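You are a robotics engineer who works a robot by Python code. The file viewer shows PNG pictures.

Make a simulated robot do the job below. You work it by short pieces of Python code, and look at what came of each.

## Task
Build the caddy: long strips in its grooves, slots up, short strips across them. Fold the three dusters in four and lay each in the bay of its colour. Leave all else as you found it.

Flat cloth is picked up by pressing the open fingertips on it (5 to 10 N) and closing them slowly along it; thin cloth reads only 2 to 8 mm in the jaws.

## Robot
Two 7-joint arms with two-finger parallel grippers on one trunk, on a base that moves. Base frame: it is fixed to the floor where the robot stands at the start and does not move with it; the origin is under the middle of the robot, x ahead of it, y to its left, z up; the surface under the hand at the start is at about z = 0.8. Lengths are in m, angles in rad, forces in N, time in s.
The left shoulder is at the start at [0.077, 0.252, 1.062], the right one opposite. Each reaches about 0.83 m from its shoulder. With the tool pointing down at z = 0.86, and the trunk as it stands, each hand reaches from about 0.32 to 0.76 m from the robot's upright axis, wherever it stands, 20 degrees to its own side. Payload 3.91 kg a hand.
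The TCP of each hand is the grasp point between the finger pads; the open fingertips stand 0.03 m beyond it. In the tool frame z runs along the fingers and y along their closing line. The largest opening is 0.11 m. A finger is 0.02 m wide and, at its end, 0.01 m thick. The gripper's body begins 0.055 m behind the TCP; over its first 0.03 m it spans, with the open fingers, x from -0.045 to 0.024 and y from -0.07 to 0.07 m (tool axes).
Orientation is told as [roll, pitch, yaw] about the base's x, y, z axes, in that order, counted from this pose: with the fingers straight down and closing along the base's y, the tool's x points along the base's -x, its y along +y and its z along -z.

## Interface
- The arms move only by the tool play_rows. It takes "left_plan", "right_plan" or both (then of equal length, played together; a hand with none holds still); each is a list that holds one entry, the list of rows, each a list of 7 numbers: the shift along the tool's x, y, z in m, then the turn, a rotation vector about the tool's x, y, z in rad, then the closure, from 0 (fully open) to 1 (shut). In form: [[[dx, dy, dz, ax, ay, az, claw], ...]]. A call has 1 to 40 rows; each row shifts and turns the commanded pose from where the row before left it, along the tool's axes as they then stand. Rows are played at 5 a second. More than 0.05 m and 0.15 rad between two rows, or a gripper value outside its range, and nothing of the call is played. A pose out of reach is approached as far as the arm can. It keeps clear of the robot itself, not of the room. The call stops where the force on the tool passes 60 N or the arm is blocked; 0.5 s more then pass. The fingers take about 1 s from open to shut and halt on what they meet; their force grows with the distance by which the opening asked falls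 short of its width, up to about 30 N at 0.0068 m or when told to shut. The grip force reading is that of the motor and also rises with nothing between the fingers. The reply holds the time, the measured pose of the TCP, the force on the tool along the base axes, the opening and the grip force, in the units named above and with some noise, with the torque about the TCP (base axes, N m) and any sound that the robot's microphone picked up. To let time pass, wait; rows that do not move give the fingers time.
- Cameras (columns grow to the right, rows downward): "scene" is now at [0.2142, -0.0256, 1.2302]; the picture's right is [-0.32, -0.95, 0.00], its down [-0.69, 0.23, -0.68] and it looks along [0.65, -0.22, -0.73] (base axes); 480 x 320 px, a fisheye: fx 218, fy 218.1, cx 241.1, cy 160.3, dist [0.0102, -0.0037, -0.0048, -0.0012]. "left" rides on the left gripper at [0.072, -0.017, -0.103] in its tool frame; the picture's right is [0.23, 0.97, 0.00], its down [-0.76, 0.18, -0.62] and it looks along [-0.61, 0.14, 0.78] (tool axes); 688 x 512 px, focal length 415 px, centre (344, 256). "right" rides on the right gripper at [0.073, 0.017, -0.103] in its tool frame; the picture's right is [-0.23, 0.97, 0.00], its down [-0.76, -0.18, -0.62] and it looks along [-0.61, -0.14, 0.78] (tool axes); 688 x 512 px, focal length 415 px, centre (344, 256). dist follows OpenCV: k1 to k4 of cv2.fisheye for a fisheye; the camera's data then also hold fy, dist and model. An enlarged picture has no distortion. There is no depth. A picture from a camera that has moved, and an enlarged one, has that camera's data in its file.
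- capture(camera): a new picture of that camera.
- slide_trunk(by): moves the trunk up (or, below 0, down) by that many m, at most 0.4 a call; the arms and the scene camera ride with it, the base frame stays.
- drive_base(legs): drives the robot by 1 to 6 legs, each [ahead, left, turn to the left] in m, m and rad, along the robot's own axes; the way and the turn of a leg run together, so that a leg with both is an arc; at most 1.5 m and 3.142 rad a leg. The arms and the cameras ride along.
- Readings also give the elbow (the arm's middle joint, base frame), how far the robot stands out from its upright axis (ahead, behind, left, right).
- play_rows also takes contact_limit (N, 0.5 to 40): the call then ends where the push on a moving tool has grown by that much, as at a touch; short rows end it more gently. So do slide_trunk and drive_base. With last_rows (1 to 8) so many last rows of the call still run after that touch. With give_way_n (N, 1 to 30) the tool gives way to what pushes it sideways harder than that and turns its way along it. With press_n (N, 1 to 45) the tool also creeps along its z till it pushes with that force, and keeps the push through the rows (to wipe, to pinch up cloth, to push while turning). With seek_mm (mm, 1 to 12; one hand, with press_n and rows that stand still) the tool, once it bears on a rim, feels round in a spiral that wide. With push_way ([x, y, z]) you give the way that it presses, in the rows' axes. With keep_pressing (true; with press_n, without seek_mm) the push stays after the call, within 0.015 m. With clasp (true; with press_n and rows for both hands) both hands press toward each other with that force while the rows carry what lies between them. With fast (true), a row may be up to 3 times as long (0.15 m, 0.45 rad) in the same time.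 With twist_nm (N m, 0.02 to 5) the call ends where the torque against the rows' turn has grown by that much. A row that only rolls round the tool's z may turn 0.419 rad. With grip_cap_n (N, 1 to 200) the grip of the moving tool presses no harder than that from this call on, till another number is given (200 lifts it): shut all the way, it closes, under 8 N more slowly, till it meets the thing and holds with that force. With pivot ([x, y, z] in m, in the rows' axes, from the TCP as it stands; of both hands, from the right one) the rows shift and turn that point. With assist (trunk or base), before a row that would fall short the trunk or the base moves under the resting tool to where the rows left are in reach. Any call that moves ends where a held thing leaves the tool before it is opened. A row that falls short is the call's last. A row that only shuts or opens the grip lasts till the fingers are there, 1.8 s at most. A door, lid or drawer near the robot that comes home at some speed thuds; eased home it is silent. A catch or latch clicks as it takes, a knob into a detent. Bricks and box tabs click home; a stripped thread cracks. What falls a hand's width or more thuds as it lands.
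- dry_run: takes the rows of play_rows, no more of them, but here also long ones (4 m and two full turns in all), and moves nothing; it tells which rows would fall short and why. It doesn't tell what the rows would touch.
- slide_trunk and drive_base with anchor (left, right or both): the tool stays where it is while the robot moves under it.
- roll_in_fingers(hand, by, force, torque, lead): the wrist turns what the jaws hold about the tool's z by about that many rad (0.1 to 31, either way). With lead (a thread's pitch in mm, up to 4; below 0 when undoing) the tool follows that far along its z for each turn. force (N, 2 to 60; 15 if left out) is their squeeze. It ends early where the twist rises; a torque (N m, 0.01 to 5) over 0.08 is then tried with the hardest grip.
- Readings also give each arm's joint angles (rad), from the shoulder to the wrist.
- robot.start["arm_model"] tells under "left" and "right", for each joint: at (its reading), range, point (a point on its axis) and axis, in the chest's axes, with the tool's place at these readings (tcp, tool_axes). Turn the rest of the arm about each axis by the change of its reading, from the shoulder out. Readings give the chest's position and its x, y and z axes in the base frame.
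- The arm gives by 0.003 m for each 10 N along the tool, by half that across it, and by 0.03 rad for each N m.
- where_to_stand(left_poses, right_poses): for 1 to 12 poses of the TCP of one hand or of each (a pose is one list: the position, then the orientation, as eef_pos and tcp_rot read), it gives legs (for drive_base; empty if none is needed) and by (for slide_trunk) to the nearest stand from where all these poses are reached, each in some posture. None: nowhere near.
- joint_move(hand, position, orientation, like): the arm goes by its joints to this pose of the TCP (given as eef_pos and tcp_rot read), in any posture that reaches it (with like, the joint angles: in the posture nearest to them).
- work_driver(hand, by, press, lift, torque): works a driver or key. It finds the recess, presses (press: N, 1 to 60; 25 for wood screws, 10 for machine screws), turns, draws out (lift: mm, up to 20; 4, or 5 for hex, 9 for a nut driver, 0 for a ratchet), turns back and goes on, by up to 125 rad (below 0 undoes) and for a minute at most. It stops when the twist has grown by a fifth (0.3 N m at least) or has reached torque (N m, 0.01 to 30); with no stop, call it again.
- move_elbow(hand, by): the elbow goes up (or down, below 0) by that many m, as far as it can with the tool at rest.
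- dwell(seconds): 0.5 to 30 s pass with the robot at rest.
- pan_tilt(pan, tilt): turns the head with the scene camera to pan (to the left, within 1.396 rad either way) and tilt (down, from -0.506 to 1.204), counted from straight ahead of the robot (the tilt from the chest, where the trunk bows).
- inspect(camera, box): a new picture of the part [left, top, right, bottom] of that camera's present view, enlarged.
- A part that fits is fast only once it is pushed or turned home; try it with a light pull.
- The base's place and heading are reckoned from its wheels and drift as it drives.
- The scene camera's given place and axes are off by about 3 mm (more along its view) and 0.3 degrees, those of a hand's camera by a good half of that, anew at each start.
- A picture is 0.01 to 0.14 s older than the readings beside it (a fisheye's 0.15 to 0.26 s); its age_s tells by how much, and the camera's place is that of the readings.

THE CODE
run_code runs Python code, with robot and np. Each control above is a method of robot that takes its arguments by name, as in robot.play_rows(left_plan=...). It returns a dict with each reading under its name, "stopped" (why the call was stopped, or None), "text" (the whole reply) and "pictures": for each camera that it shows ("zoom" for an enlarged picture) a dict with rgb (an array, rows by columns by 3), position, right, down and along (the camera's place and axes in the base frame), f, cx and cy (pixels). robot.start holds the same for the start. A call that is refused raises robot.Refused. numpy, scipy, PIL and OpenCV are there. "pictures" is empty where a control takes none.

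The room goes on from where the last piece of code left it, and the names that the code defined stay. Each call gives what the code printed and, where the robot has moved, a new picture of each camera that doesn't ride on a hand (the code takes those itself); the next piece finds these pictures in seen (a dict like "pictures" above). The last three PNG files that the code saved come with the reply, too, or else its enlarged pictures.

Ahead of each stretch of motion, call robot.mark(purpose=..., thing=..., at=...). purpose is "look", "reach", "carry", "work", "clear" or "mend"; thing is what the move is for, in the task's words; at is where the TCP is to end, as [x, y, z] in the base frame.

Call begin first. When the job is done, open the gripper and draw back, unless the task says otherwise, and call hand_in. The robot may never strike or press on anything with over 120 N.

Request:
begin()

```text
The code runs in /workdir/runs/start0.
time: 0.0
left_eef_pos: [0.4954, 0.0397, 1.0572]
left_tcp_rot: [0.005, 0.004, -0.003]
left_ft_force: [0.0, 0.0, 0.0]
left_ft_torque: [0.0, 0.0, 0.0]
left_gripper_width: 0.11
left_grasp_force: 0.0
left_joint angles: [2.492, 0.288, -1.494, 1.518, 1.913, -1.768, 1.276]
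left_elbow: [0.3829, 0.3179, 1.1801]
right_eef_pos: [0.3313, -0.6614, 0.9357]
right_tcp_rot: [-0.005, 0.004, 0.007]
right_ft_force: [0.0, 0.0, 0.0]
right_ft_torque: [0.0, 0.0, 0.0]
right_gripper_width: 0.11
right_grasp_force: 0.2
right_joint angles: [0.483, 2.353, -0.744, 1.618, -0.611, 0.965, 2.569]
right_elbow: [0.116, -0.5021, 1.2801]
trunk travel left (down, up): [-0.325, 0.189]
robot x, y, heading: [0.0029, 0.0003, 0.001]
stands out: [0.54, 0.31, 0.38, 0.73]
chest position: [0.0599, -0.0001, 1.0728]
chest axes: [[0.8457, 0.0, -0.5336], [0.0, 1.0, 0.0], [0.5336, 0.0, 0.8457]]
head pan, tilt: [-0.326, 0.819]
at 0 s; pictures: scene
```

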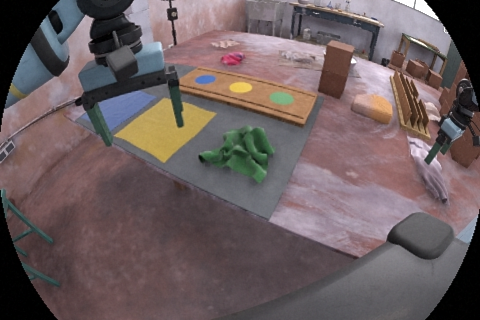

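```python
import numpy as np, json
from PIL import Image
print(robot.start.keys())
print(robot.start['text'])
print(robot.start['arm_model'])
for k,v in robot.start['pictures'].items():
    print(k,{a:(b if a!='rgb' else b.shape) for a,b in v.items()})
for c in ['scene','left','right']:
    r=robot.capture(camera=c)
    p=r['pictures'][c]
    print(c,{a:(b if a!='rgb' else b.shape) for a,b in p.items()})
    im=Image.fromarray(p['rgb'])
    if c=='scene': im=im.resize((1440,960),Image.LANCZOS)
    im.save(f'{c}.png')
```

```text
dict_keys(['stopped', 'text', 'time', 'left_eef_pos', 'left_tcp_rot', 'left_ft_force', 'left_ft_torque', 'left_gripper_width', 'left_grasp_force', 'left_joint angles', 'left_elbow', 'right_eef_pos', 'right_tcp_rot', 'right_ft_force', 'right_ft_torque', 'right_gripper_width', 'right_grasp_force', 'right_joint angles', 'right_elbow', 'trunk travel left (down, up)', 'robot x, y, heading', 'stands out', 'chest position', 'chest axes', 'head pan, tilt', 'pictures', 'arm_model'])
time: 0.0
left_eef_pos: [0.4954, 0.0397, 1.0572]
left_tcp_rot: [0.005, 0.004, -0.003]
left_ft_force: [0.0, 0.0, 0.0]
left_ft_torque: [0.0, 0.0, 0.0]
left_gripper_width: 0.11
left_grasp_force: 0.0
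left_joint angles: [2.492, 0.288, -1.494, 1.518, 1.913, -1.768, 1.276]
left_elbow: [0.3829, 0.3179, 1.1801]
right_eef_pos: [0.3313, -0.6614, 0.9357]
right_tcp_rot: [-0.005, 0.004, 0.007]
right_ft_force: [0.0, 0.0, 0.0]
right_ft_torque: [0.0, 0.0, 0.0]
right_gripper_width: 0.11
right_grasp_force: 0.2
right_joint angles: [0.483, 2.353, -0.744, 1.618, -0.611, 0.965, 2.569]
right_elbow: [0.116, -0.5021, 1.2801]
trunk travel left (down, up): [-0.325, 0.189]
robot x, y, heading: [0.0029, 0.0003, 0.001]
stands out: [0.54, 0.31, 0.38, 0.73]
chest position: [0.0599, -0.0001, 1.0728]
chest axes: [[0.8457, 0.0, -0.5336], [0.0, 1.0, 0.0], [0.5336, 0.0, 0.8457]]
head pan, tilt: [-0.326, 0.819]
{'left': {'at': [2.49303, 0.28746, -1.49348, 1.51931, 1.9134, -1.76715, 1.27549], 'range': [[-1.15192, 2.96706], [-0.40143, 2.56563], [-2.56563, 2.56563], [0.03491, 2.51327], [-2.86234, 2.86234], [-2.00713, 2.00713], [-3.00197, 3.00197]], 'point': [[0.02, 0.182, 0.0], [0.02, 0.252, 0.0], [0.0778, 0.2803, 0.0763], [0.2161, 0.3177, 0.2625], [0.2469, 0.2352, 0.3155], [0.2759, 0.0388, 0.3805], [0.3051, 0.0391, 0.3339]], 'axis': [[0.0, -1.0, 0.0], [-0.797, 0.0, 0.604], [-0.5793, -0.2835, -0.7643], [0.8078, -0.074, -0.5848], [-0.1389, 0.9402, -0.3109], [-0.811, -0.2882, -0.5092], [-0.5303, -0.0056, 0.8478]], 'slides': [False, False, False, False, False, False, False], 'tcp': [0.3767, 0.0399, 0.2194], 'tool_axes': [[-0.8478, 0.0029, -0.5303], [-0.0005, 1.0, 0.0063], [0.5303, 0.0056, -0.8478]]}, 'right': {'at': [0.48346, 2.35323, -0.74299, 1.61722, -0.61052, 0.96569, 2.56878], 'range': [[-1.15192, 2.96706], [-0.40143, 2.56563], [-2.56563, 2.56563], [0.03491, 2.51327], [-2.86234, 2.86234], [-2.00713, 2.00713], [-3.00197, 3.00197]], 'point': [[0.02, -0.182, 0.0], [0.02, -0.252, 0.0], [-0.0127, -0.3228, 0.0623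], [-0.0628, -0.5023, 0.2053], [0.016, -0.5678, 0.2129], [0.2018, -0.6605, 0.1896], [0.231, -0.6607, 0.143]], 'axis': [[0.0, -1.0, 0.0], [-0.8854, 0.0, -0.4649], [-0.3277, -0.7092, 0.6242], [0.3561, 0.5192, 0.7769], [0.8894, -0.4434, -0.1113], [0.4561, 0.8443, 0.2813], [0.5312, -0.0046, -0.8472]], 'slides': [False, False, False, False, False, False, False], 'tcp': [0.3027, -0.6614, 0.0287], 'tool_axes': [[-0.8472, -0.0072, -0.5312], [-0.0037, 1.0, -0.0078], [0.5312, -0.0046, -0.8472]]}}
scene {'position': array([ 0.2142, -0.0256,  1.2302]), 'right': array([-0.3204, -0.9473,  0.    ]), 'down': array([-0.6913,  0.2338, -0.6837]), 'along': array([ 0.6476, -0.219 , -0.7298]), 'f': 218.0, 'cx': 241.1, 'cy': 160.3, 'fy': 218.1, 'dist': array([ 0.0102, -0.0037, -0.0048, -0.0012]), 'model': 'fisheye', 'age_s': 0.193, 'rgb': (320, 480, 3)}
right {'position': array([ 0.2593, -0.6427,  1.0389]), 'right': array([ 0.2212,  0.9752, -0.0056]), 'down': array([ 0.7648, -0.1699,  0.6215]), 'along': array([ 0.6052, -0.1417, -0.7834]), 'f': 414.8, 'cx': 344.0, 'cy': 256.0, 'age_s': 0.045, 'rgb': (512, 688, 3)}
left {'position': array([0.4235, 0.022 , 1.1617]), 'right': array([-0.2235,  0.9747,  0.0061]), 'down': array([0.765 , 0.1715, 0.6209]), 'along': array([ 0.6041,  0.1435, -0.7839]), 'f': 414.8, 'cx': 344.0, 'cy': 256.0, 'age_s': 0.022, 'rgb': (512, 688, 3)}
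scene {'position': array([ 0.2142, -0.0256,  1.2302]), 'right': array([-0.3204, -0.9473,  0.    ]), 'down': array([-0.6913,  0.2338, -0.6837]), 'along': array([ 0.6476, -0.219 , -0.7298]), 'f': 218.0, 'cx': 241.1, 'cy': 160.3, 'fy': 218.1, 'dist': array([ 0.0102, -0.0037, -0.0048, -0.0012]), 'model': 'fisheye', 'age_s': 0.193, 'rgb': (320, 480, 3)}
left {'position': array([0.4235, 0.022 , 1.1617]), 'right': array([-0.2235,  0.9747,  0.0061]), 'down': array([0.765 , 0.1715, 0.6209]), 'along': array([ 0.6041,  0.1435, -0.7839]), 'f': 414.8, 'cx': 344.0, 'cy': 256.0, 'age_s': 0.022, 'rgb': (512, 688, 3)}
right {'position': array([ 0.2593, -0.6427,  1.0389]), 'right': array([ 0.2212,  0.9752, -0.0056]), 'down': array([ 0.7648, -0.1699,  0.6215]), 'along': array([ 0.6052, -0.1417, -0.7834]), 'f': 414.8, 'cx': 344.0, 'cy': 256.0, 'age_s': 0.045, 'rgb': (512, 688, 3)}
at 0 s; pictures: scene.png, left.png, right.png
```

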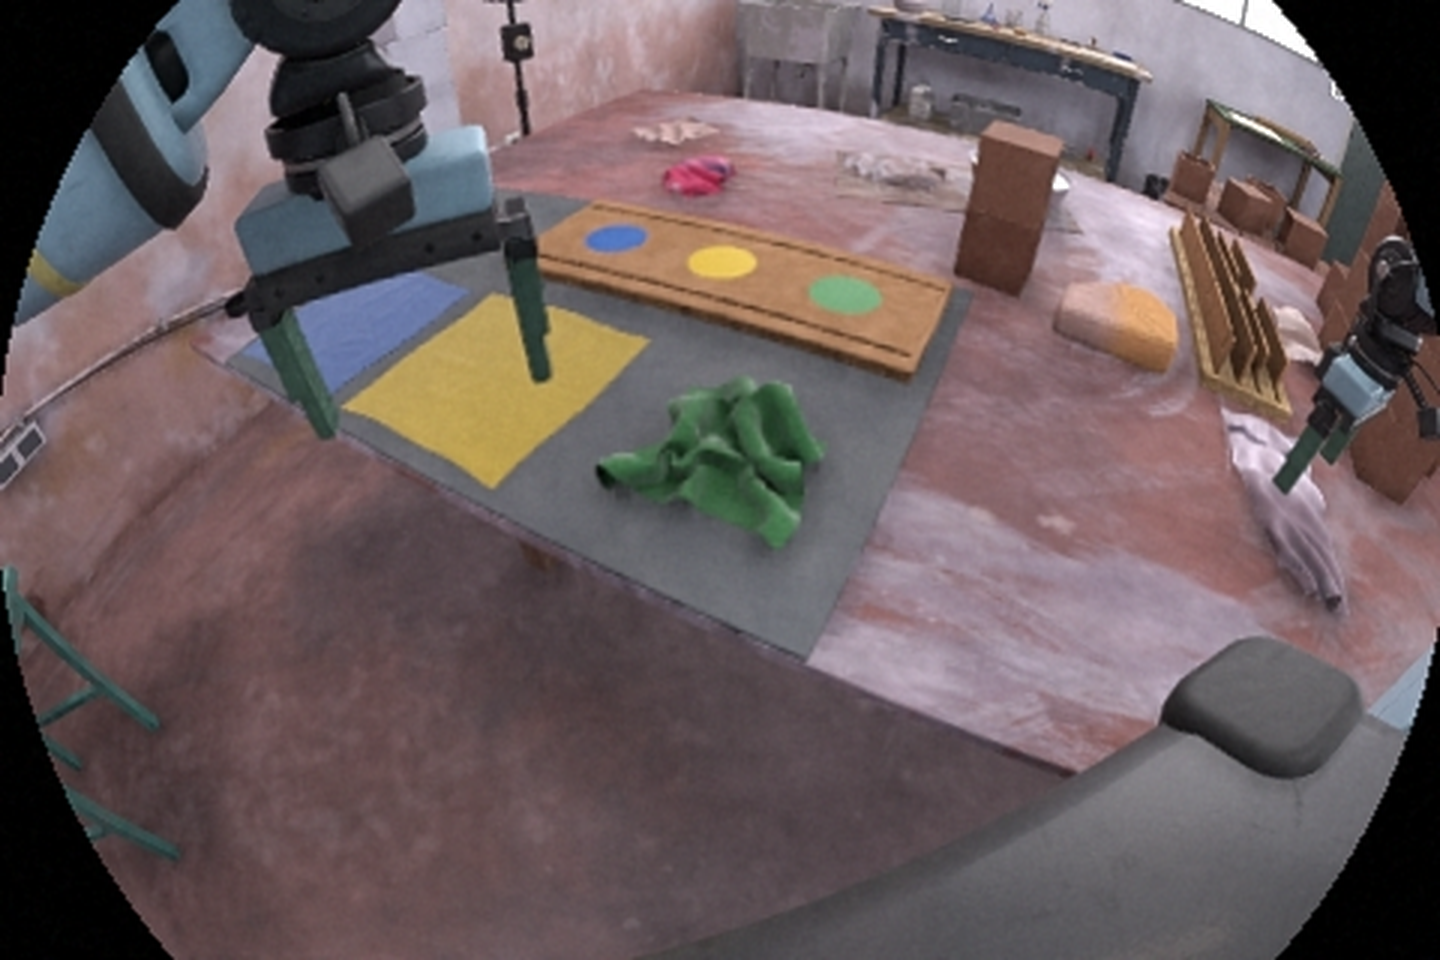

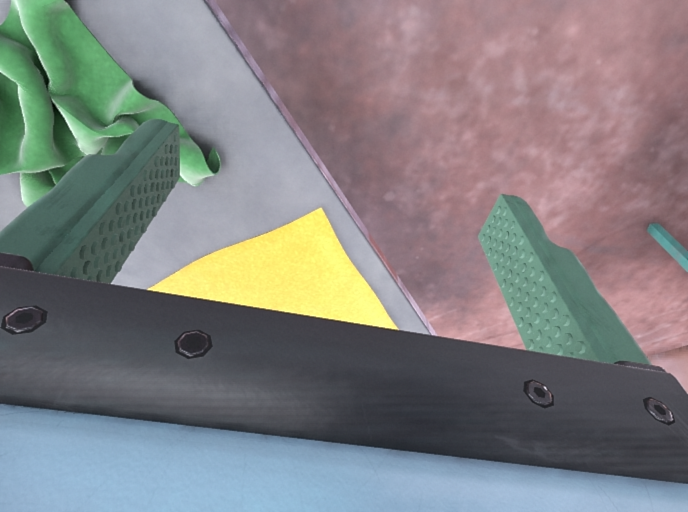

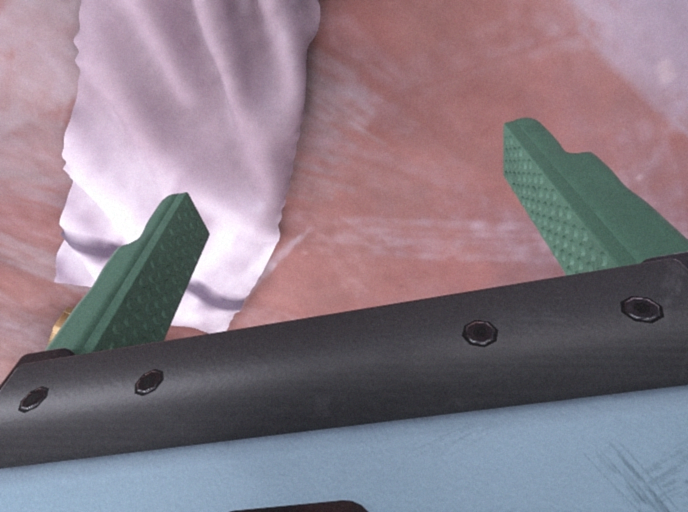

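```python
def save(p,name,scale=1):
    im=Image.fromarray(p['rgb'])
    if scale!=1: im=im.resize((int(im.width*scale),int(im.height*scale)),Image.LANCZOS)
    im.save(name)
Z={}
for nm,box in [('base',[165,45,335,145]),('rack',[370,50,450,150]),('cloth',[60,70,290,200])]:
    r=robot.inspect(camera='scene',box=box)
    p=r['pictures']['zoom']; Z[nm]=p
    print(nm,{a:(b if a!='rgb' else b.shape) for a,b in p.items()})
    save(p,nm+'.png')
```

```text
base {'position': array([ 0.2142, -0.0256,  1.2302]), 'right': array([-0.3204, -0.9473,  0.    ]), 'down': array([-0.6913,  0.2338, -0.6837]), 'along': array([ 0.6476, -0.219 , -0.7298]), 'f': 525.3, 'cx': 211.7, 'cy': 422.9, 'age_s': 0.193, 'rgb': (480, 480, 3)}
rack {'position': array([ 0.2142, -0.0256,  1.2302]), 'right': array([-0.3204, -0.9473,  0.    ]), 'down': array([-0.6913,  0.2338, -0.6837]), 'along': array([ 0.6476, -0.219 , -0.7298]), 'f': 473.1, 'cx': -317.0, 'cy': 462.8, 'age_s': 0.193, 'rgb': (480, 480, 3)}
cloth {'position': array([ 0.2142, -0.0256,  1.2302]), 'right': array([-0.3204, -0.9473,  0.    ]), 'down': array([-0.6913,  0.2338, -0.6837]), 'along': array([ 0.6476, -0.219 , -0.7298]), 'f': 335.2, 'cx': 398.8, 'cy': 298.6, 'age_s': 0.193, 'rgb': (480, 480, 3)}
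at 0 s; pictures: base.png, rack.png, cloth.png
```

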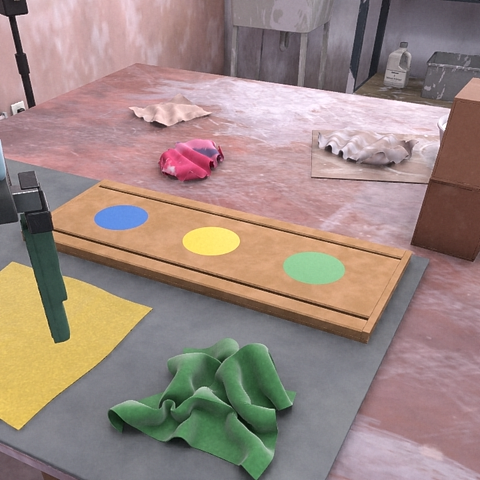

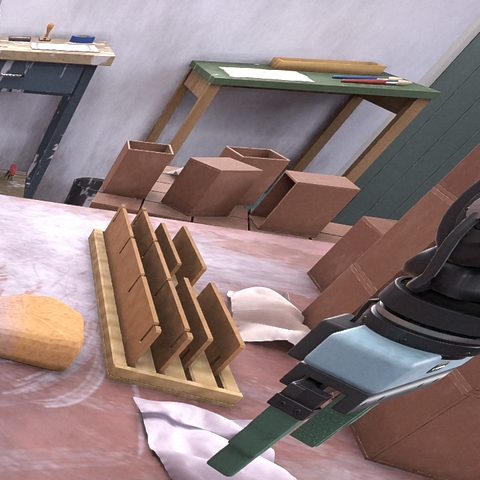

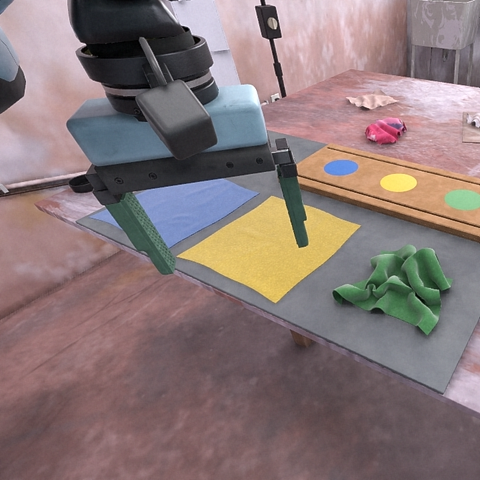

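```python
import cv2
from PIL import ImageDraw
from scipy.spatial.transform import Rotation as Rot
def proj(p,P):
    P=np.asarray(P,float); d=P-np.asarray(p['position'])
    x=d@np.asarray(p['right']); y=d@np.asarray(p['down']); z=d@np.asarray(p['along'])
    if p.get('model')=='fisheye':
        r=np.sqrt(x*x+y*y)+1e-12; th=np.arctan2(r,z); k=p['dist']
        td=th*(1+k[0]*th**2+k[1]*th**4+k[2]*th**6+k[3]*th**8)
        return np.stack([p['cx']+p['f']*td*x/r,p['cy']+p['fy']*td*y/r],-1)
    z=np.where(z>1e-6,z,1e-6)
    return np.stack([p['cx']+p['f']*x/z,p['cy']+p.get('fy',p['f'])*y/z],-1)
def ray(p,uv):
    u,v=uv
    a=(u-p['cx'])/p['f']; b=(v-p['cy'])/p.get('fy',p['f'])
    if p.get('model')=='fisheye':
        td=np.hypot(a,b); th=td; k=p['dist']
        for _ in range(30): th=td/(1+k[0]*th**2+k[1]*th**4+k[2]*th**6+k[3]*th**8)
        s=np.sin(th)/max(td,1e-9); c=np.array([a*s,b*s,np.cos(th)])
    else: c=np.array([a,b,1.])
    d=c[0]*np.asarray(p['right'])+c[1]*np.asarray(p['down'])+c[2]*np.asarray(p['along'])
    return d/np.linalg.norm(d)
def hit(p,uv,z):
    d=ray(p,uv); o=np.asarray(p['position']); return o+d*(z-o[2])/d[2]
def tri(obs):
    A=np.zeros((3,3)); b=np.zeros(3)
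    for p,uv in obs:
        d=ray(p,uv); M=np.eye(3)-np.outer(d,d); A+=M; b+=M@np.asarray(p['position'])
    X=np.linalg.solve(A,b)
    return X,[np.round(proj(p,X)-np.array(uv),1) for p,uv in obs]
def ortho(p,x0,x1,y0,y1,z,res=0.001,name=None,grid=0.1):
    xs=np.arange(x1,x0,-res); ys=np.arange(y1,y0,-res)
    X,Y=np.meshgrid(xs,ys,indexing='ij')
    uv=proj(p,np.stack([X,Y,np.full_like(X,z)],-1)).astype(np.float32)
    im=cv2.remap(p['rgb'],uv[...,0],uv[...,1],cv2.INTER_CUBIC)
    I=Image.fromarray(im)
    if grid:
        d=ImageDraw.Draw(I)
        for x in np.arange(np.ceil(x0/grid)*grid,x1,grid):
            d.line([(0,(x1-x)/res),(I.width,(x1-x)/res)],fill=(255,255,255)); d.text((2,(x1-x)/res),f'{x:.2f}',fill=(255,255,0))
        for y in np.arange(np.ceil(y0/grid)*grid,y1,grid):
            d.line([((y1-y)/res,0),((y1-y)/res,I.height)],fill=(255,255,255)); d.text(((y1-y)/res+2,2),f'{y:.2f}',fill=(255,255,0))
    if name: I.save(name)
    return np.array(I)
S0=robot.capture(camera='scene')['pictures']['scene']
ortho(S0,0.1,1.4,-1.1,0.9,0.8,0.0015,'top.png');
```

```text
at 0 s; pictures: top.png
```

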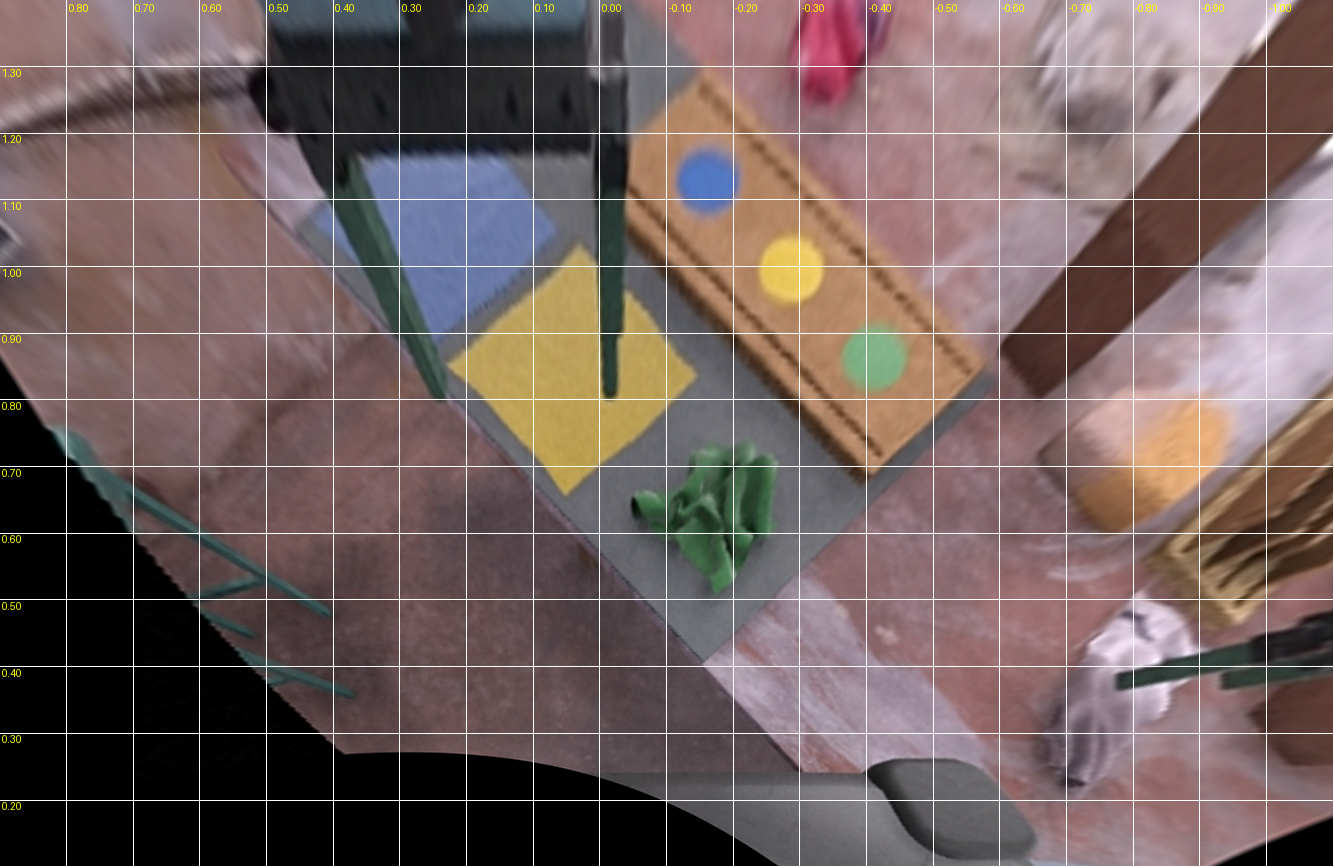

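```python
L0=robot.capture(camera='left')['pictures']['left']
print(tri([(L0,(322,207.5)),(S0,(493/3-0.33,488/3-0.33))]))
robot.mark(purpose='look',thing='strips in their rack',at=[0.6,-1.0,0.85])
r=robot.pan_tilt(pan=-1.15,tilt=0.55)
print(r['text'])
S1=robot.capture(camera='scene')['pictures']['scene']
save(S1,'scene.png',3)
ortho(S1,-0.8,1.4,-2.0,0.0,0.8,0.002,'top.png');
```

```text
(array([0.62997086, 0.04857955, 0.82635237]), [array([-1.6,  0.1]), array([-0.5,  0.3])])
time: 1.6
left_eef_pos: [0.4954, 0.0397, 1.0572]
left_tcp_rot: [0.005, 0.004, -0.003]
left_ft_force: [0.1, 0.0, 0.0]
left_ft_torque: [0.0, 0.01, 0.0]
left_gripper_width: 0.11
left_grasp_force: 0.0
left_joint angles: [2.492, 0.288, -1.494, 1.518, 1.913, -1.768, 1.276]
left_elbow: [0.3829, 0.3179, 1.1801]
right_eef_pos: [0.3313, -0.6614, 0.9357]
right_tcp_rot: [-0.005, 0.004, 0.007]
right_ft_force: [-0.1, 0.0, 0.0]
right_ft_torque: [0.0, -0.01, 0.0]
right_gripper_width: 0.11
right_grasp_force: 0.1
right_joint angles: [0.483, 2.353, -0.744, 1.618, -0.611, 0.965, 2.569]
right_elbow: [0.116, -0.5021, 1.2801]
trunk travel left (down, up): [-0.325, 0.189]
robot x, y, heading: [0.0029, 0.0003, 0.001]
stands out: [0.54, 0.31, 0.38, 0.73]
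chest position: [0.0599, -0.0001, 1.0728]
chest axes: [[0.8457, 0.0, -0.5336], [0.0, 1.0, 0.0], [0.5336, 0.0, 0.8457]]
head pan, tilt: [-1.152, 0.55]
at 2 s; pictures: scene, scene.png, top.png
```

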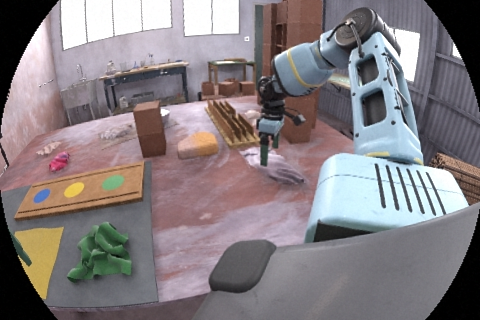

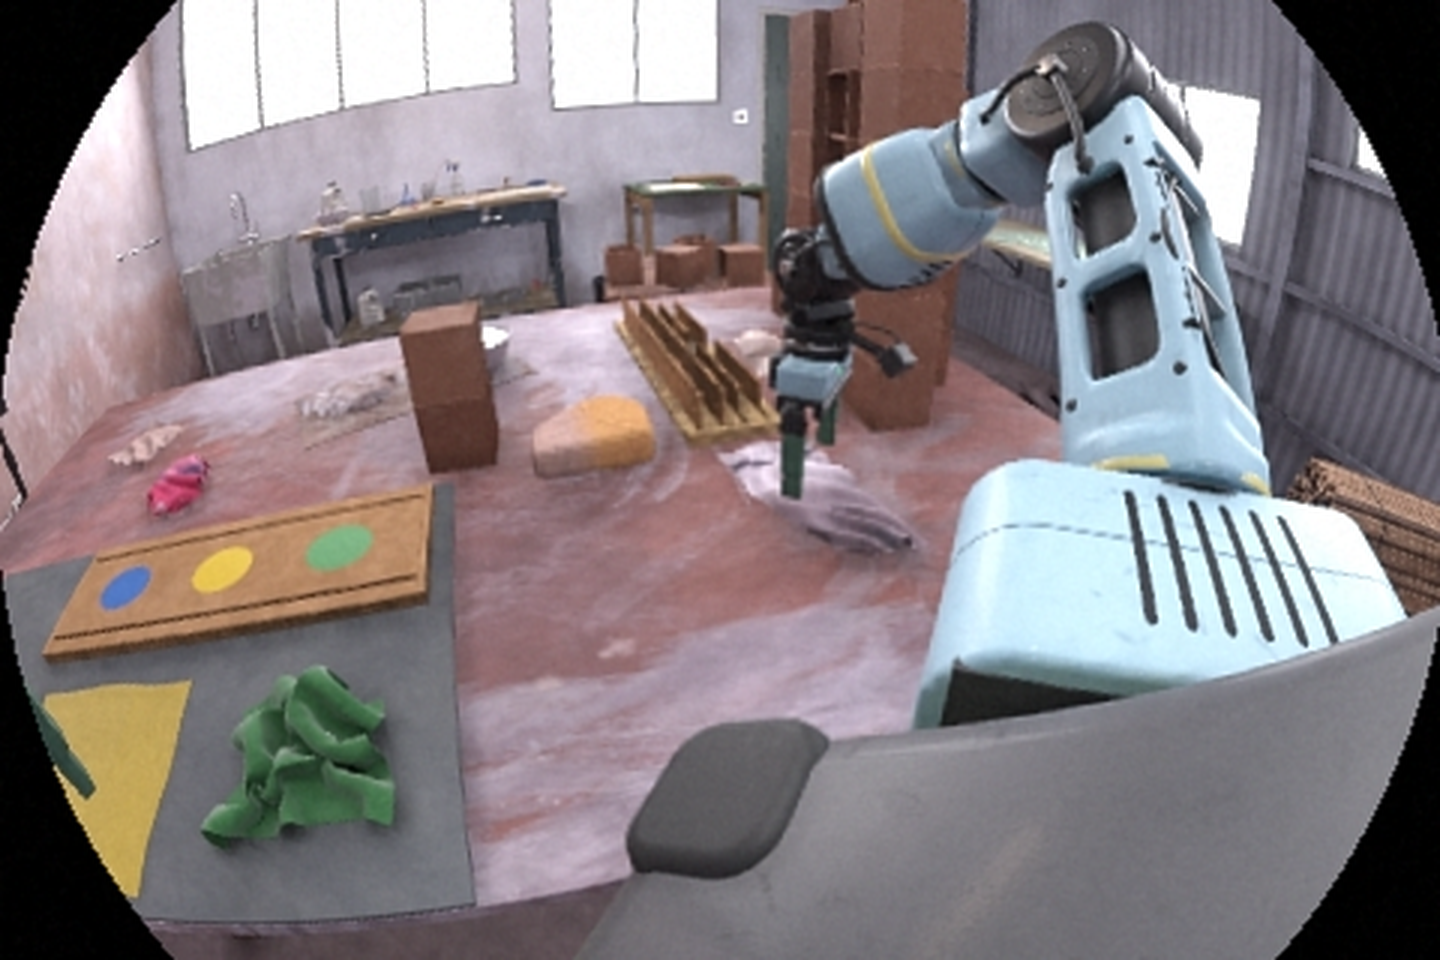

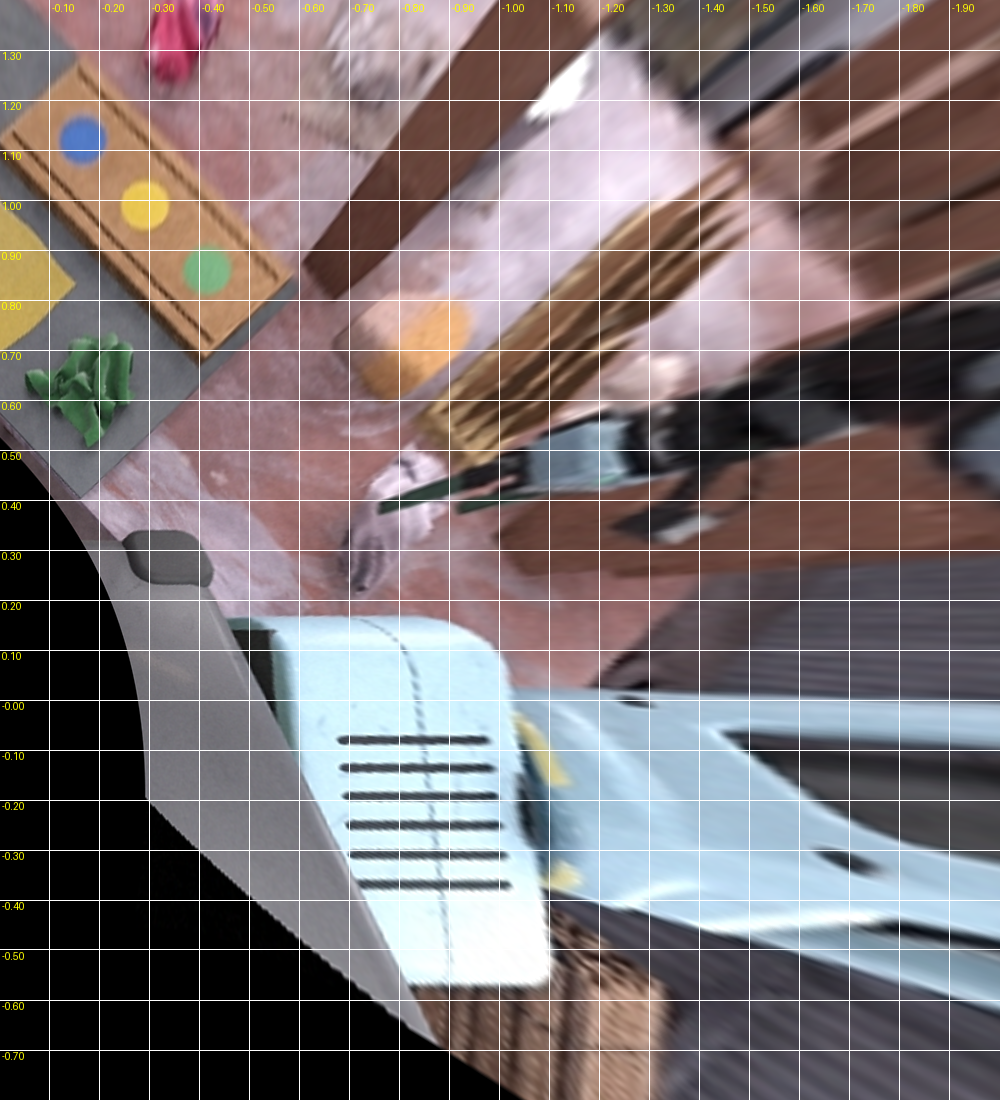

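```python
def zoom(box,name=None,cam='scene',scale=2):
    r=robot.inspect(camera=cam,box=[int(b) for b in box]); p=r['pictures']['zoom']
    if name: save(p,name,scale)
    return p
Z['rack1']=zoom([198,88,268,158],'z1.png')
Z['rack2']=zoom([215,115,260,160],'z2.png')
Z['rack3']=zoom([240,70,360,190],'z3.png')
print({a:(b if a!='rgb' else b.shape) for a,b in Z['rack1'].items()})
print({a:(b if a!='rgb' else b.shape) for a,b in Z['rack2'].items()})
```

```text
{'position': array([ 0.1752, -0.0821,  1.253 ]), 'right': array([-0.9133, -0.4073,  0.    ]), 'down': array([-0.213 ,  0.4778, -0.8523]), 'along': array([ 0.3471, -0.7784, -0.5231]), 'f': 1421.1, 'cx': 296.1, 'cy': 495.1, 'age_s': 0.183, 'rgb': (480, 480, 3)}
{'position': array([ 0.1752, -0.0821,  1.253 ]), 'right': array([-0.9133, -0.4073,  0.    ]), 'down': array([-0.213 ,  0.4778, -0.8523]), 'along': array([ 0.3471, -0.7784, -0.5231]), 'f': 1790.6, 'cx': 270.2, 'cy': 430.2, 'age_s': 0.183, 'rgb': (480, 480, 3)}
at 2 s; pictures: z1.png, z2.png, z3.png
```

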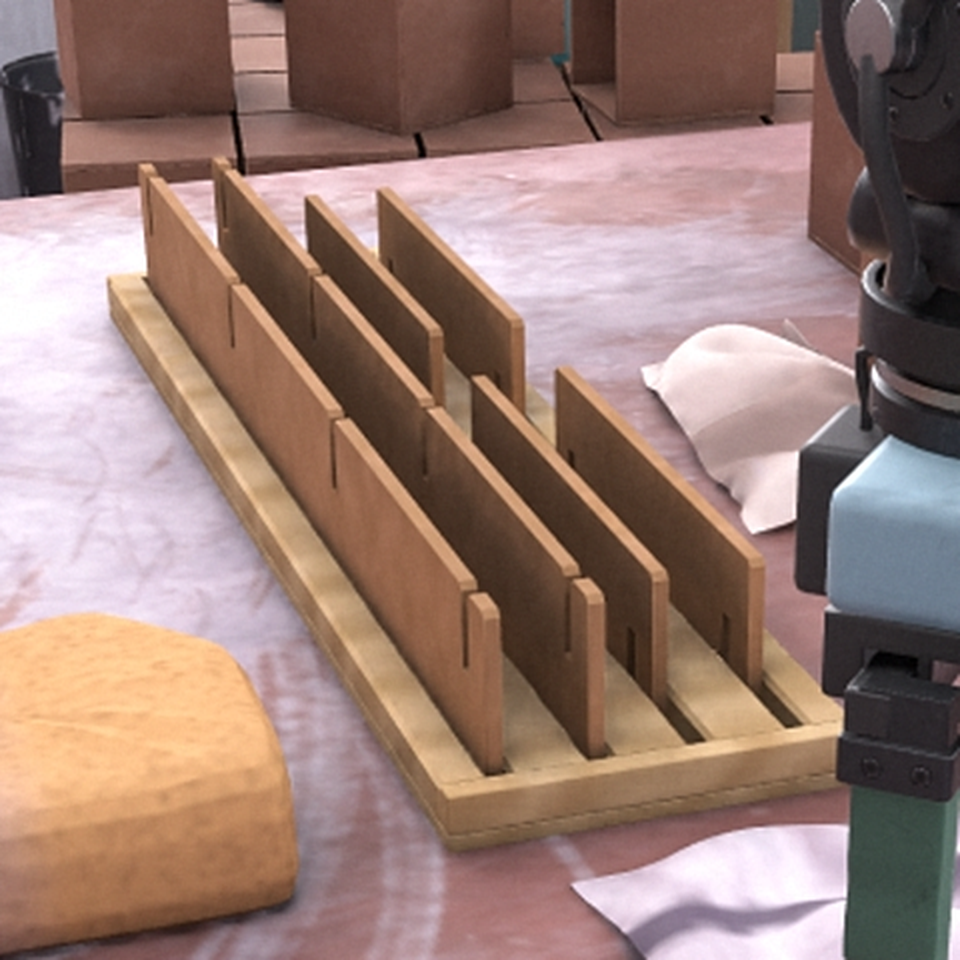

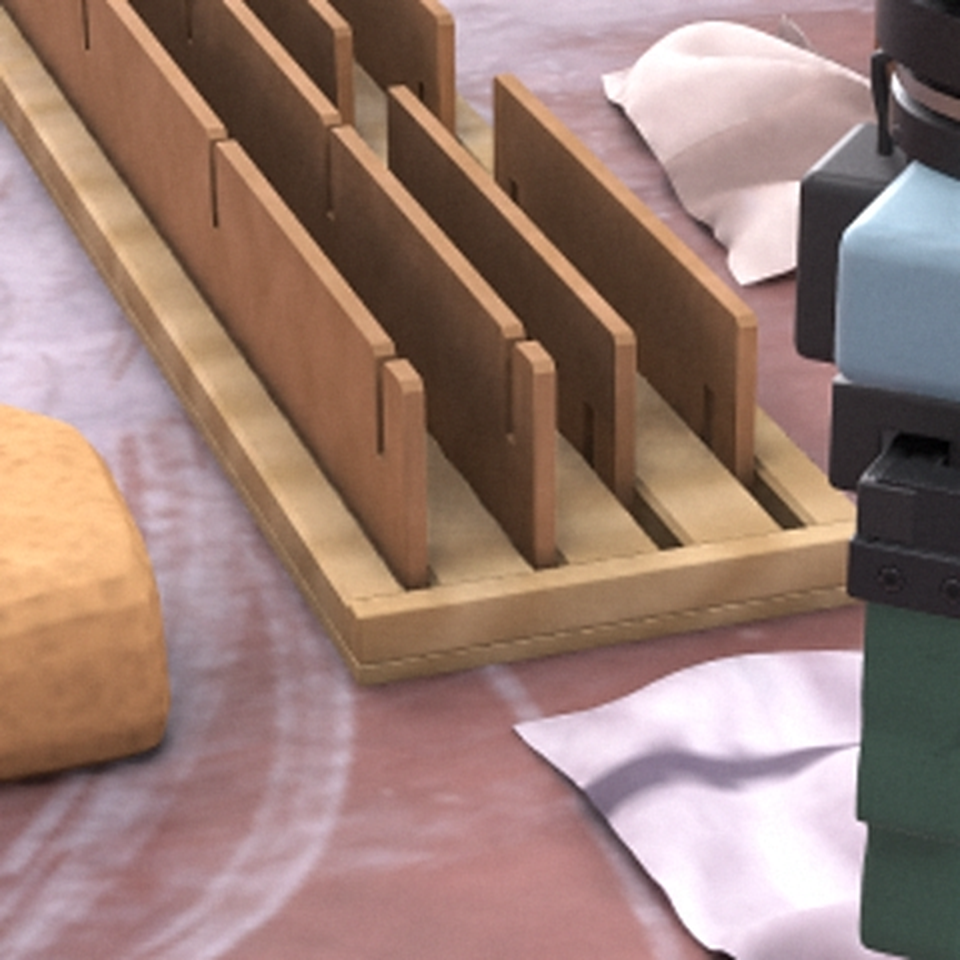

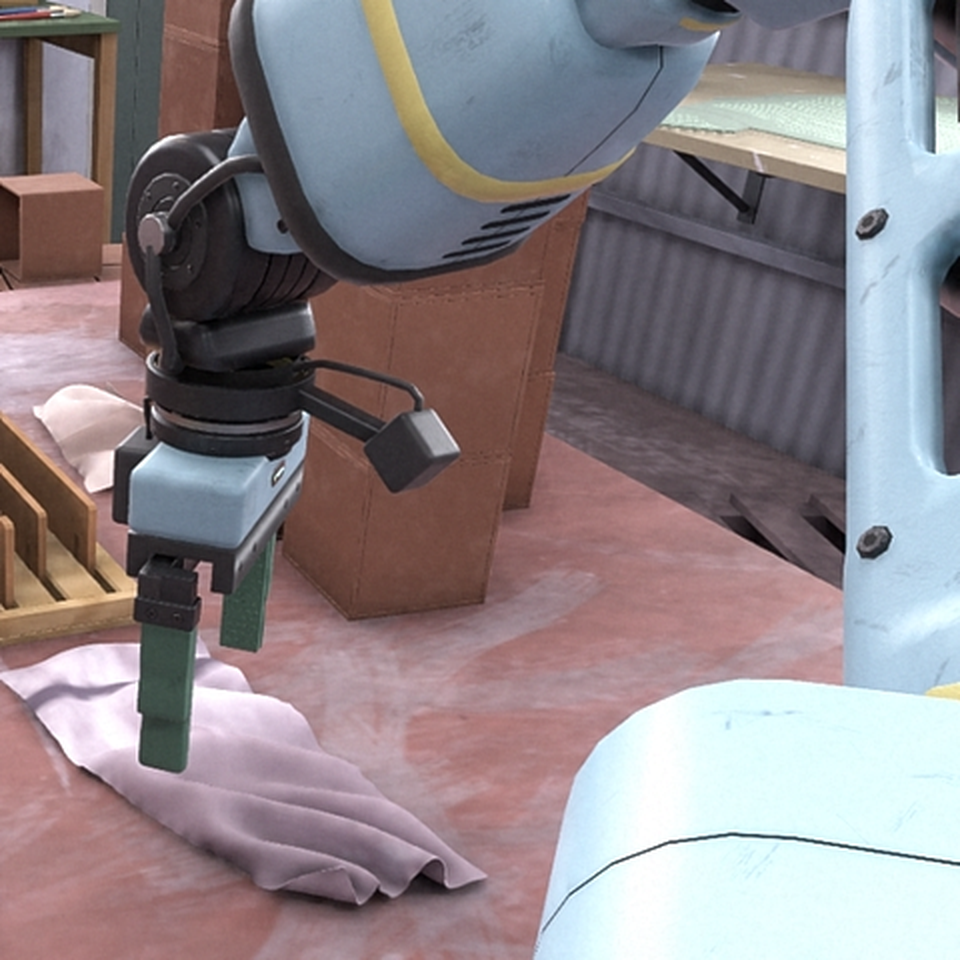

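```python
R0=robot.capture(camera='right')['pictures']['right']
def px(x,y,s=2): return ((x+0.5)/s-0.5,(y+0.5)/s-0.5)
print('lilac corner',tri([(R0,(229,331)),(Z['rack2'],px(514,726))]))
Z['yc']=zoom([15,215,75,310],'z1.png')
Z['b1']=zoom([5,155,155,225],'z2.png')
Z['b2']=zoom([95,150,160,215],'z3.png')
for k in ['yc','b1','b2']: print({a:(b if a!='rgb' else b.shape) for a,b in Z[k].items()})
```

```text
lilac corner (array([ 0.50028919, -0.79841388,  0.80685068]), [array([-0.4,  3.9]), array([3.2, 5.5])])
{'position': array([ 0.1752, -0.0821,  1.253 ]), 'right': array([-0.9133, -0.4073,  0.    ]), 'down': array([-0.213 ,  0.4778, -0.8523]), 'along': array([ 0.3471, -0.7784, -0.5231]), 'f': 263.3, 'cx': 564.6, 'cy': -84.9, 'age_s': 0.183, 'rgb': (480, 480, 3)}
{'position': array([ 0.1752, -0.0821,  1.253 ]), 'right': array([-0.9133, -0.4073,  0.    ]), 'down': array([-0.213 ,  0.4778, -0.8523]), 'along': array([ 0.3471, -0.7784, -0.5231]), 'f': 219.5, 'cx': 470.4, 'cy': 9.2, 'age_s': 0.183, 'rgb': (480, 480, 3)}
{'position': array([ 0.1752, -0.0821,  1.253 ]), 'right': array([-0.9133, -0.4073,  0.    ]), 'down': array([-0.213 ,  0.4778, -0.8523]), 'along': array([ 0.3471, -0.7784, -0.5231]), 'f': 1142.9, 'cx': 925.8, 'cy': 98.2, 'age_s': 0.183, 'rgb': (480, 480, 3)}
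at 2 s; pictures: z1.png, z2.png, z3.png
```

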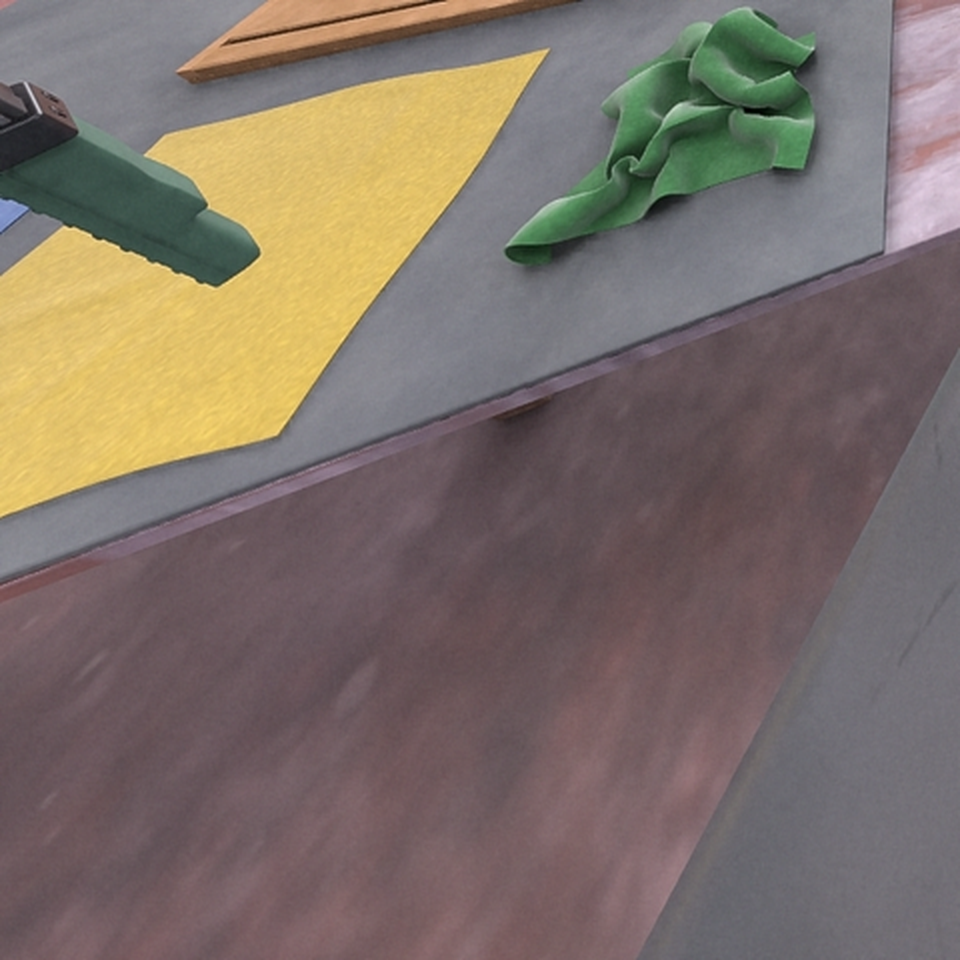

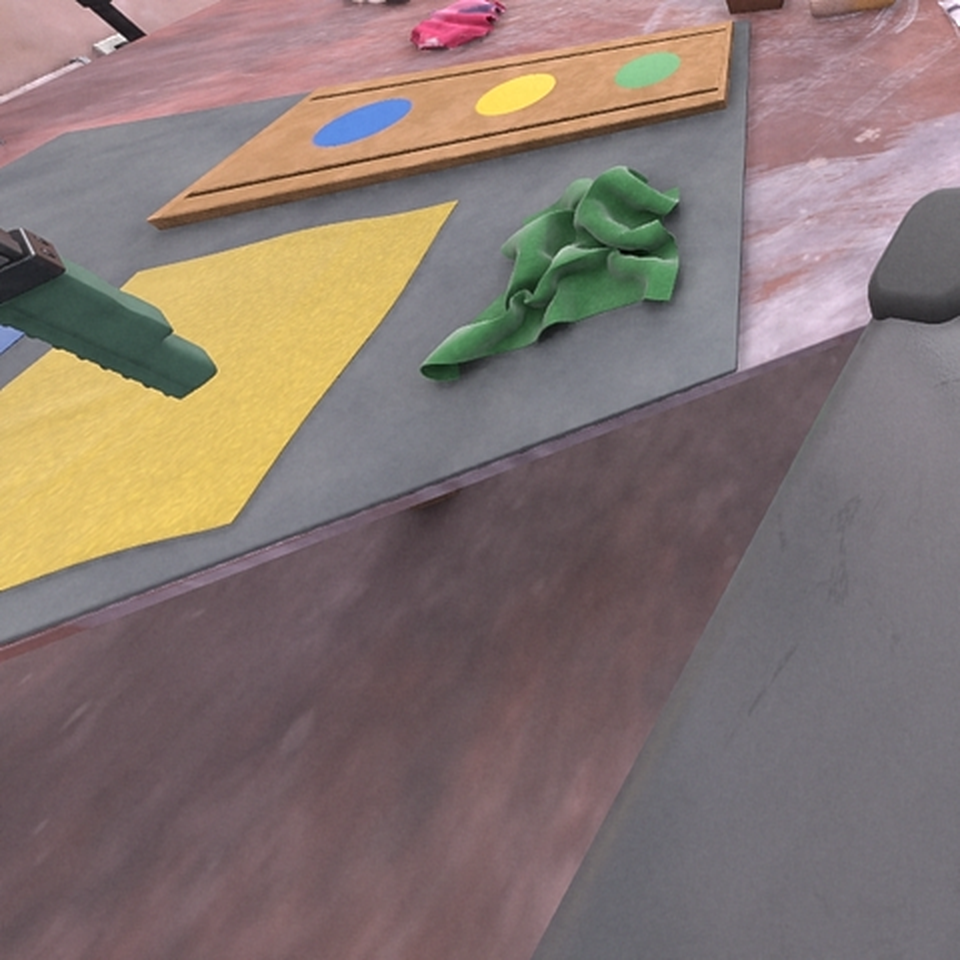

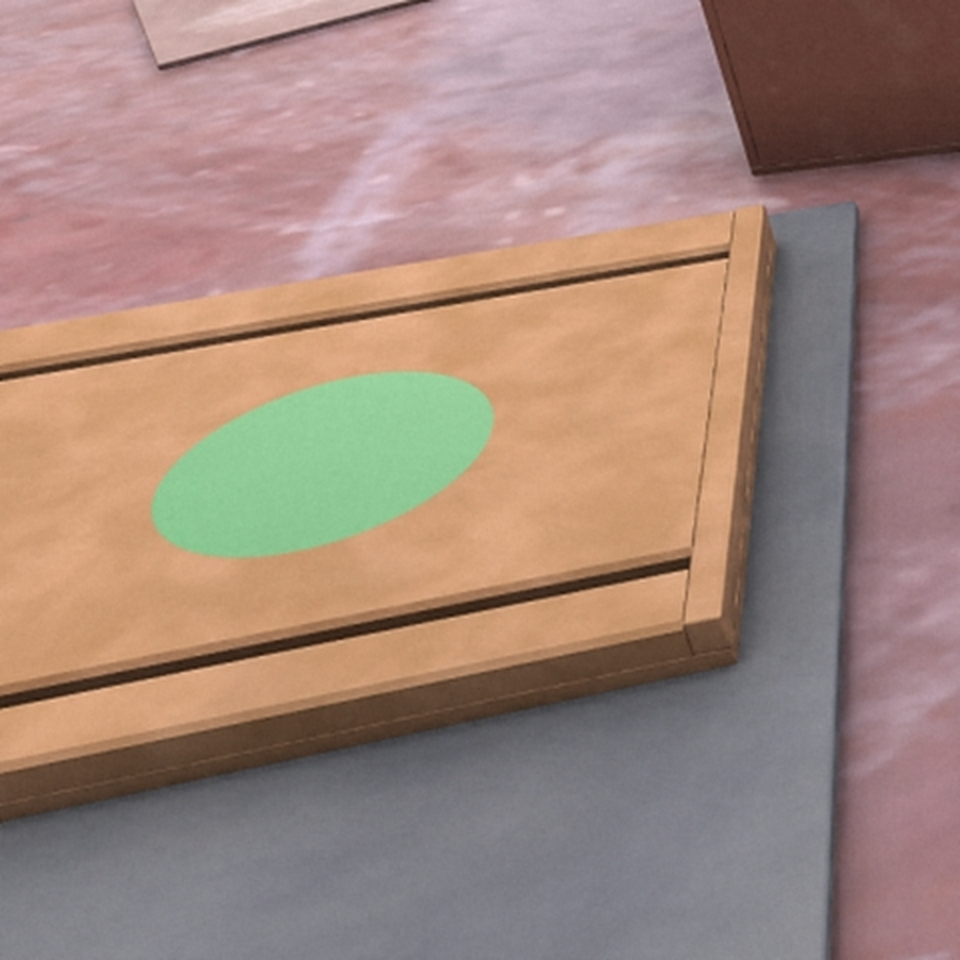

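```python
print('yellow corner',tri([(L0,(322,207.5)),(Z['yc'],px(279,436))]))
print('yellow corner',tri([(L0,(322,207.5)),(Z['cloth'],(275,303)),(Z['yc'],px(279,436))]))
print('yellow c2',tri([(Z['base'],(152,308)),(Z['yc'],px(549,48))]))
print('mat corner',tri([(Z['cloth'],(443,394)),(Z['yc'],px(885,253))]))
print('base corner',tri([(Z['base'],(369,333)),(Z['b2'],px(722,616))]))
for zt in [0.80,0.81,0.82]:
    print('zt',zt)
    a=hit(Z['b1'],px(737,370),zt); b=hit(Z['b1'],px(0,643),zt); c=hit(Z['b2'],px(857,203),zt)
    print('mat',a,b,c,np.degrees(np.arctan2(*(b-a)[1::-1])),np.degrees(np.arctan2(*(c-a)[1::-1])))
    print('yellow',hit(L0,(322,207.5),zt),hit(Z['yc'],px(279,436),zt),hit(Z['cloth'],(275,303),zt))
    print('lilac',hit(R0,(229,331),zt),hit(Z['rack2'],px(514,726),zt))
    print('rack',hit(Z['rack1'],px(449,850),zt),hit(Z['rack1'],px(110,316),zt),hit(Z['rack1'],px(836,785),zt))
```

```text
yellow corner (array([0.6457127 , 0.04912341, 0.80291418]), [array([-3.1,  0.9]), array([-3.6,  4.6])])
yellow corner (array([0.64246303, 0.0489999 , 0.8088434 ]), [array([-2.9,  1.3]), array([1.2, 1.2]), array([-6.9,  4.9])])
yellow c2 (array([ 0.884845  , -0.1561098 ,  0.76352546]), [array([0. , 0.4]), array([-0.2, -0.2])])
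mat corner (array([ 0.42194785, -0.1667557 ,  0.75871588]), [array([-0. ,  0.5]), array([-0.2, -0.4])])
base corner (array([ 0.70336047, -0.42216123,  0.78169428]), [array([0. , 0.6]), array([-0.8, -1. ])])
zt 0.8
mat [ 0.40147566 -0.15982986  0.8       ] [0.69813516 0.12006441 0.8       ] [ 0.81681808 -0.59928226  0.8       ] 43.334402249228056 -46.61563204378106
yellow [0.64576058 0.05228942 0.8       ] [0.65077475 0.04715323 0.8       ] [0.65493116 0.05239357 0.8       ]
lilac [ 0.50274592 -0.80072408  0.8       ] [ 0.50917222 -0.81404768  0.8       ]
rack [ 0.55558594 -0.81821078  0.8       ] [ 0.95582619 -1.24384893  0.8       ] [ 0.45434845 -0.91448165  0.8       ]
zt 0.81
mat [ 0.39648061 -0.15811397  0.81      ] [0.68659134 0.11560162 0.81      ] [ 0.80265432 -0.58786544  0.81      ] 43.334402249228056 -46.615632043781055
yellow [0.63961569 0.051452   0.81      ] [0.64027641 0.04429995 0.81      ] [0.64468636 0.05058061 0.81      ]
lilac [ 0.49255564 -0.79410942  0.81      ] [ 0.50179976 -0.7978899   0.81      ]
rack [ 0.5471889  -0.80196109  0.81      ] [ 0.93859382 -1.21820326  0.81      ] [ 0.44818624 -0.89610678  0.81      ]
zt 0.82
mat [ 0.39148556 -0.15639808  0.82      ] [0.67504752 0.11113883 0.82      ] [ 0.78849057 -0.57644861  0.82      ] 43.334402249228056 -46.615632043781055
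yellow [0.6334708  0.05061459 0.82      ] [0.62977807 0.04144668 0.82      ] [0.63444156 0.04876765 0.82      ]
lilac [ 0.48236535 -0.78749477  0.82      ] [ 0.49442731 -0.78173211  0.82      ]
rack [ 0.53879186 -0.78571141  0.82      ] [ 0.92136146 -1.19255758  0.82      ] [ 0.44202402 -0.87773191  0.82      ]
at 2 s; pictures: none, as the robot has not moved
```

```python
TH=np.radians(-46.65)
RT=Rot.from_euler('z',TH).as_matrix()
def T2B(p): return RT@np.asarray(p,float)
def B2T(p): return RT.T@np.asarray(p,float)
zt=0.803
for nm,uv in [('NL',(449,850)),('FL',(110,316)),('NR',(836,785))]: print(nm,B2T(hit(Z['rack1'],px(*uv),zt)))
for nm,uv in [('b NR',(737,660)),('b FR',(777,240))]: print(nm,B2T(hit(Z['b2'],px(*uv),zt)))
print('b NL',B2T(hit(Z['b1'],px(161,229),zt)))
for hand in ['left','right']:
  for X,Y in [(1.05,-0.2),(1.13,-0.27),(1.27,-0.18),(1.42,-0.27),(0.8,0.5),(0.96,0.5)]:
    P=T2B([X,Y,0.87])
    try:
        r=robot.where_to_stand(**{hand+'_poses':[list(P)+[0,0,TH]]})
        print(hand,X,Y,r['text'])
    except Exception as e: print(e)
print(r.keys())
```

```text
NL [ 0.97109119 -0.15614119  0.803     ]
FL [ 1.55148111 -0.15727004  0.803     ]
NR [ 0.97159868 -0.29491873  0.803     ]
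b NR [0.73983155 0.20913898 0.803     ]
b FR [0.97332033 0.20892064 0.803     ]
b NL [0.73869719 0.78559294 0.803     ]
left 1.05 -0.2 legs: [[0.0, -0.45, 0.0], [0.0, 0.0, -1.571]]
by: 0.1
left 1.13 -0.27 legs: [[-0.075, -1.2, 0.0], [0.0, 0.0, -0.262]]
by: 0.1
left 1.27 -0.18 legs: None
by: None
left 1.42 -0.27 legs: None
by: None
left 0.8 0.5 legs: [[0.3, -0.225, 0.0], [0.0, 0.0, -0.524]]
by: 0.1
left 0.96 0.5 legs: [[0.375, -0.15, 0.0], [0.0, 0.0, -1.047]]
by: 0.1
right 1.05 -0.2 legs: [[0.15, -0.3, 0.0]]
by: 0.1
right 1.13 -0.27 legs: [[0.15, -0.3, 0.0]]
by: 0.1
right 1.27 -0.18 legs: [[0.0, -1.2, 0.0], [0.0, 0.0, 1.047]]
by: 0.1
right 1.42 -0.27 legs: [[0.0, -1.2, 0.0], [0.0, 0.0, 1.047]]
by: 0.1
right 0.8 0.5 legs: [[0.375, 0.075, 0.0]]
by: 0.0
right 0.96 0.5 legs: [[0.525, 0.075, 0.0]]
by: 0.1
dict_keys(['stopped', 'text', 'legs', 'by', 'pictures'])
at 2 s; pictures: scene
```

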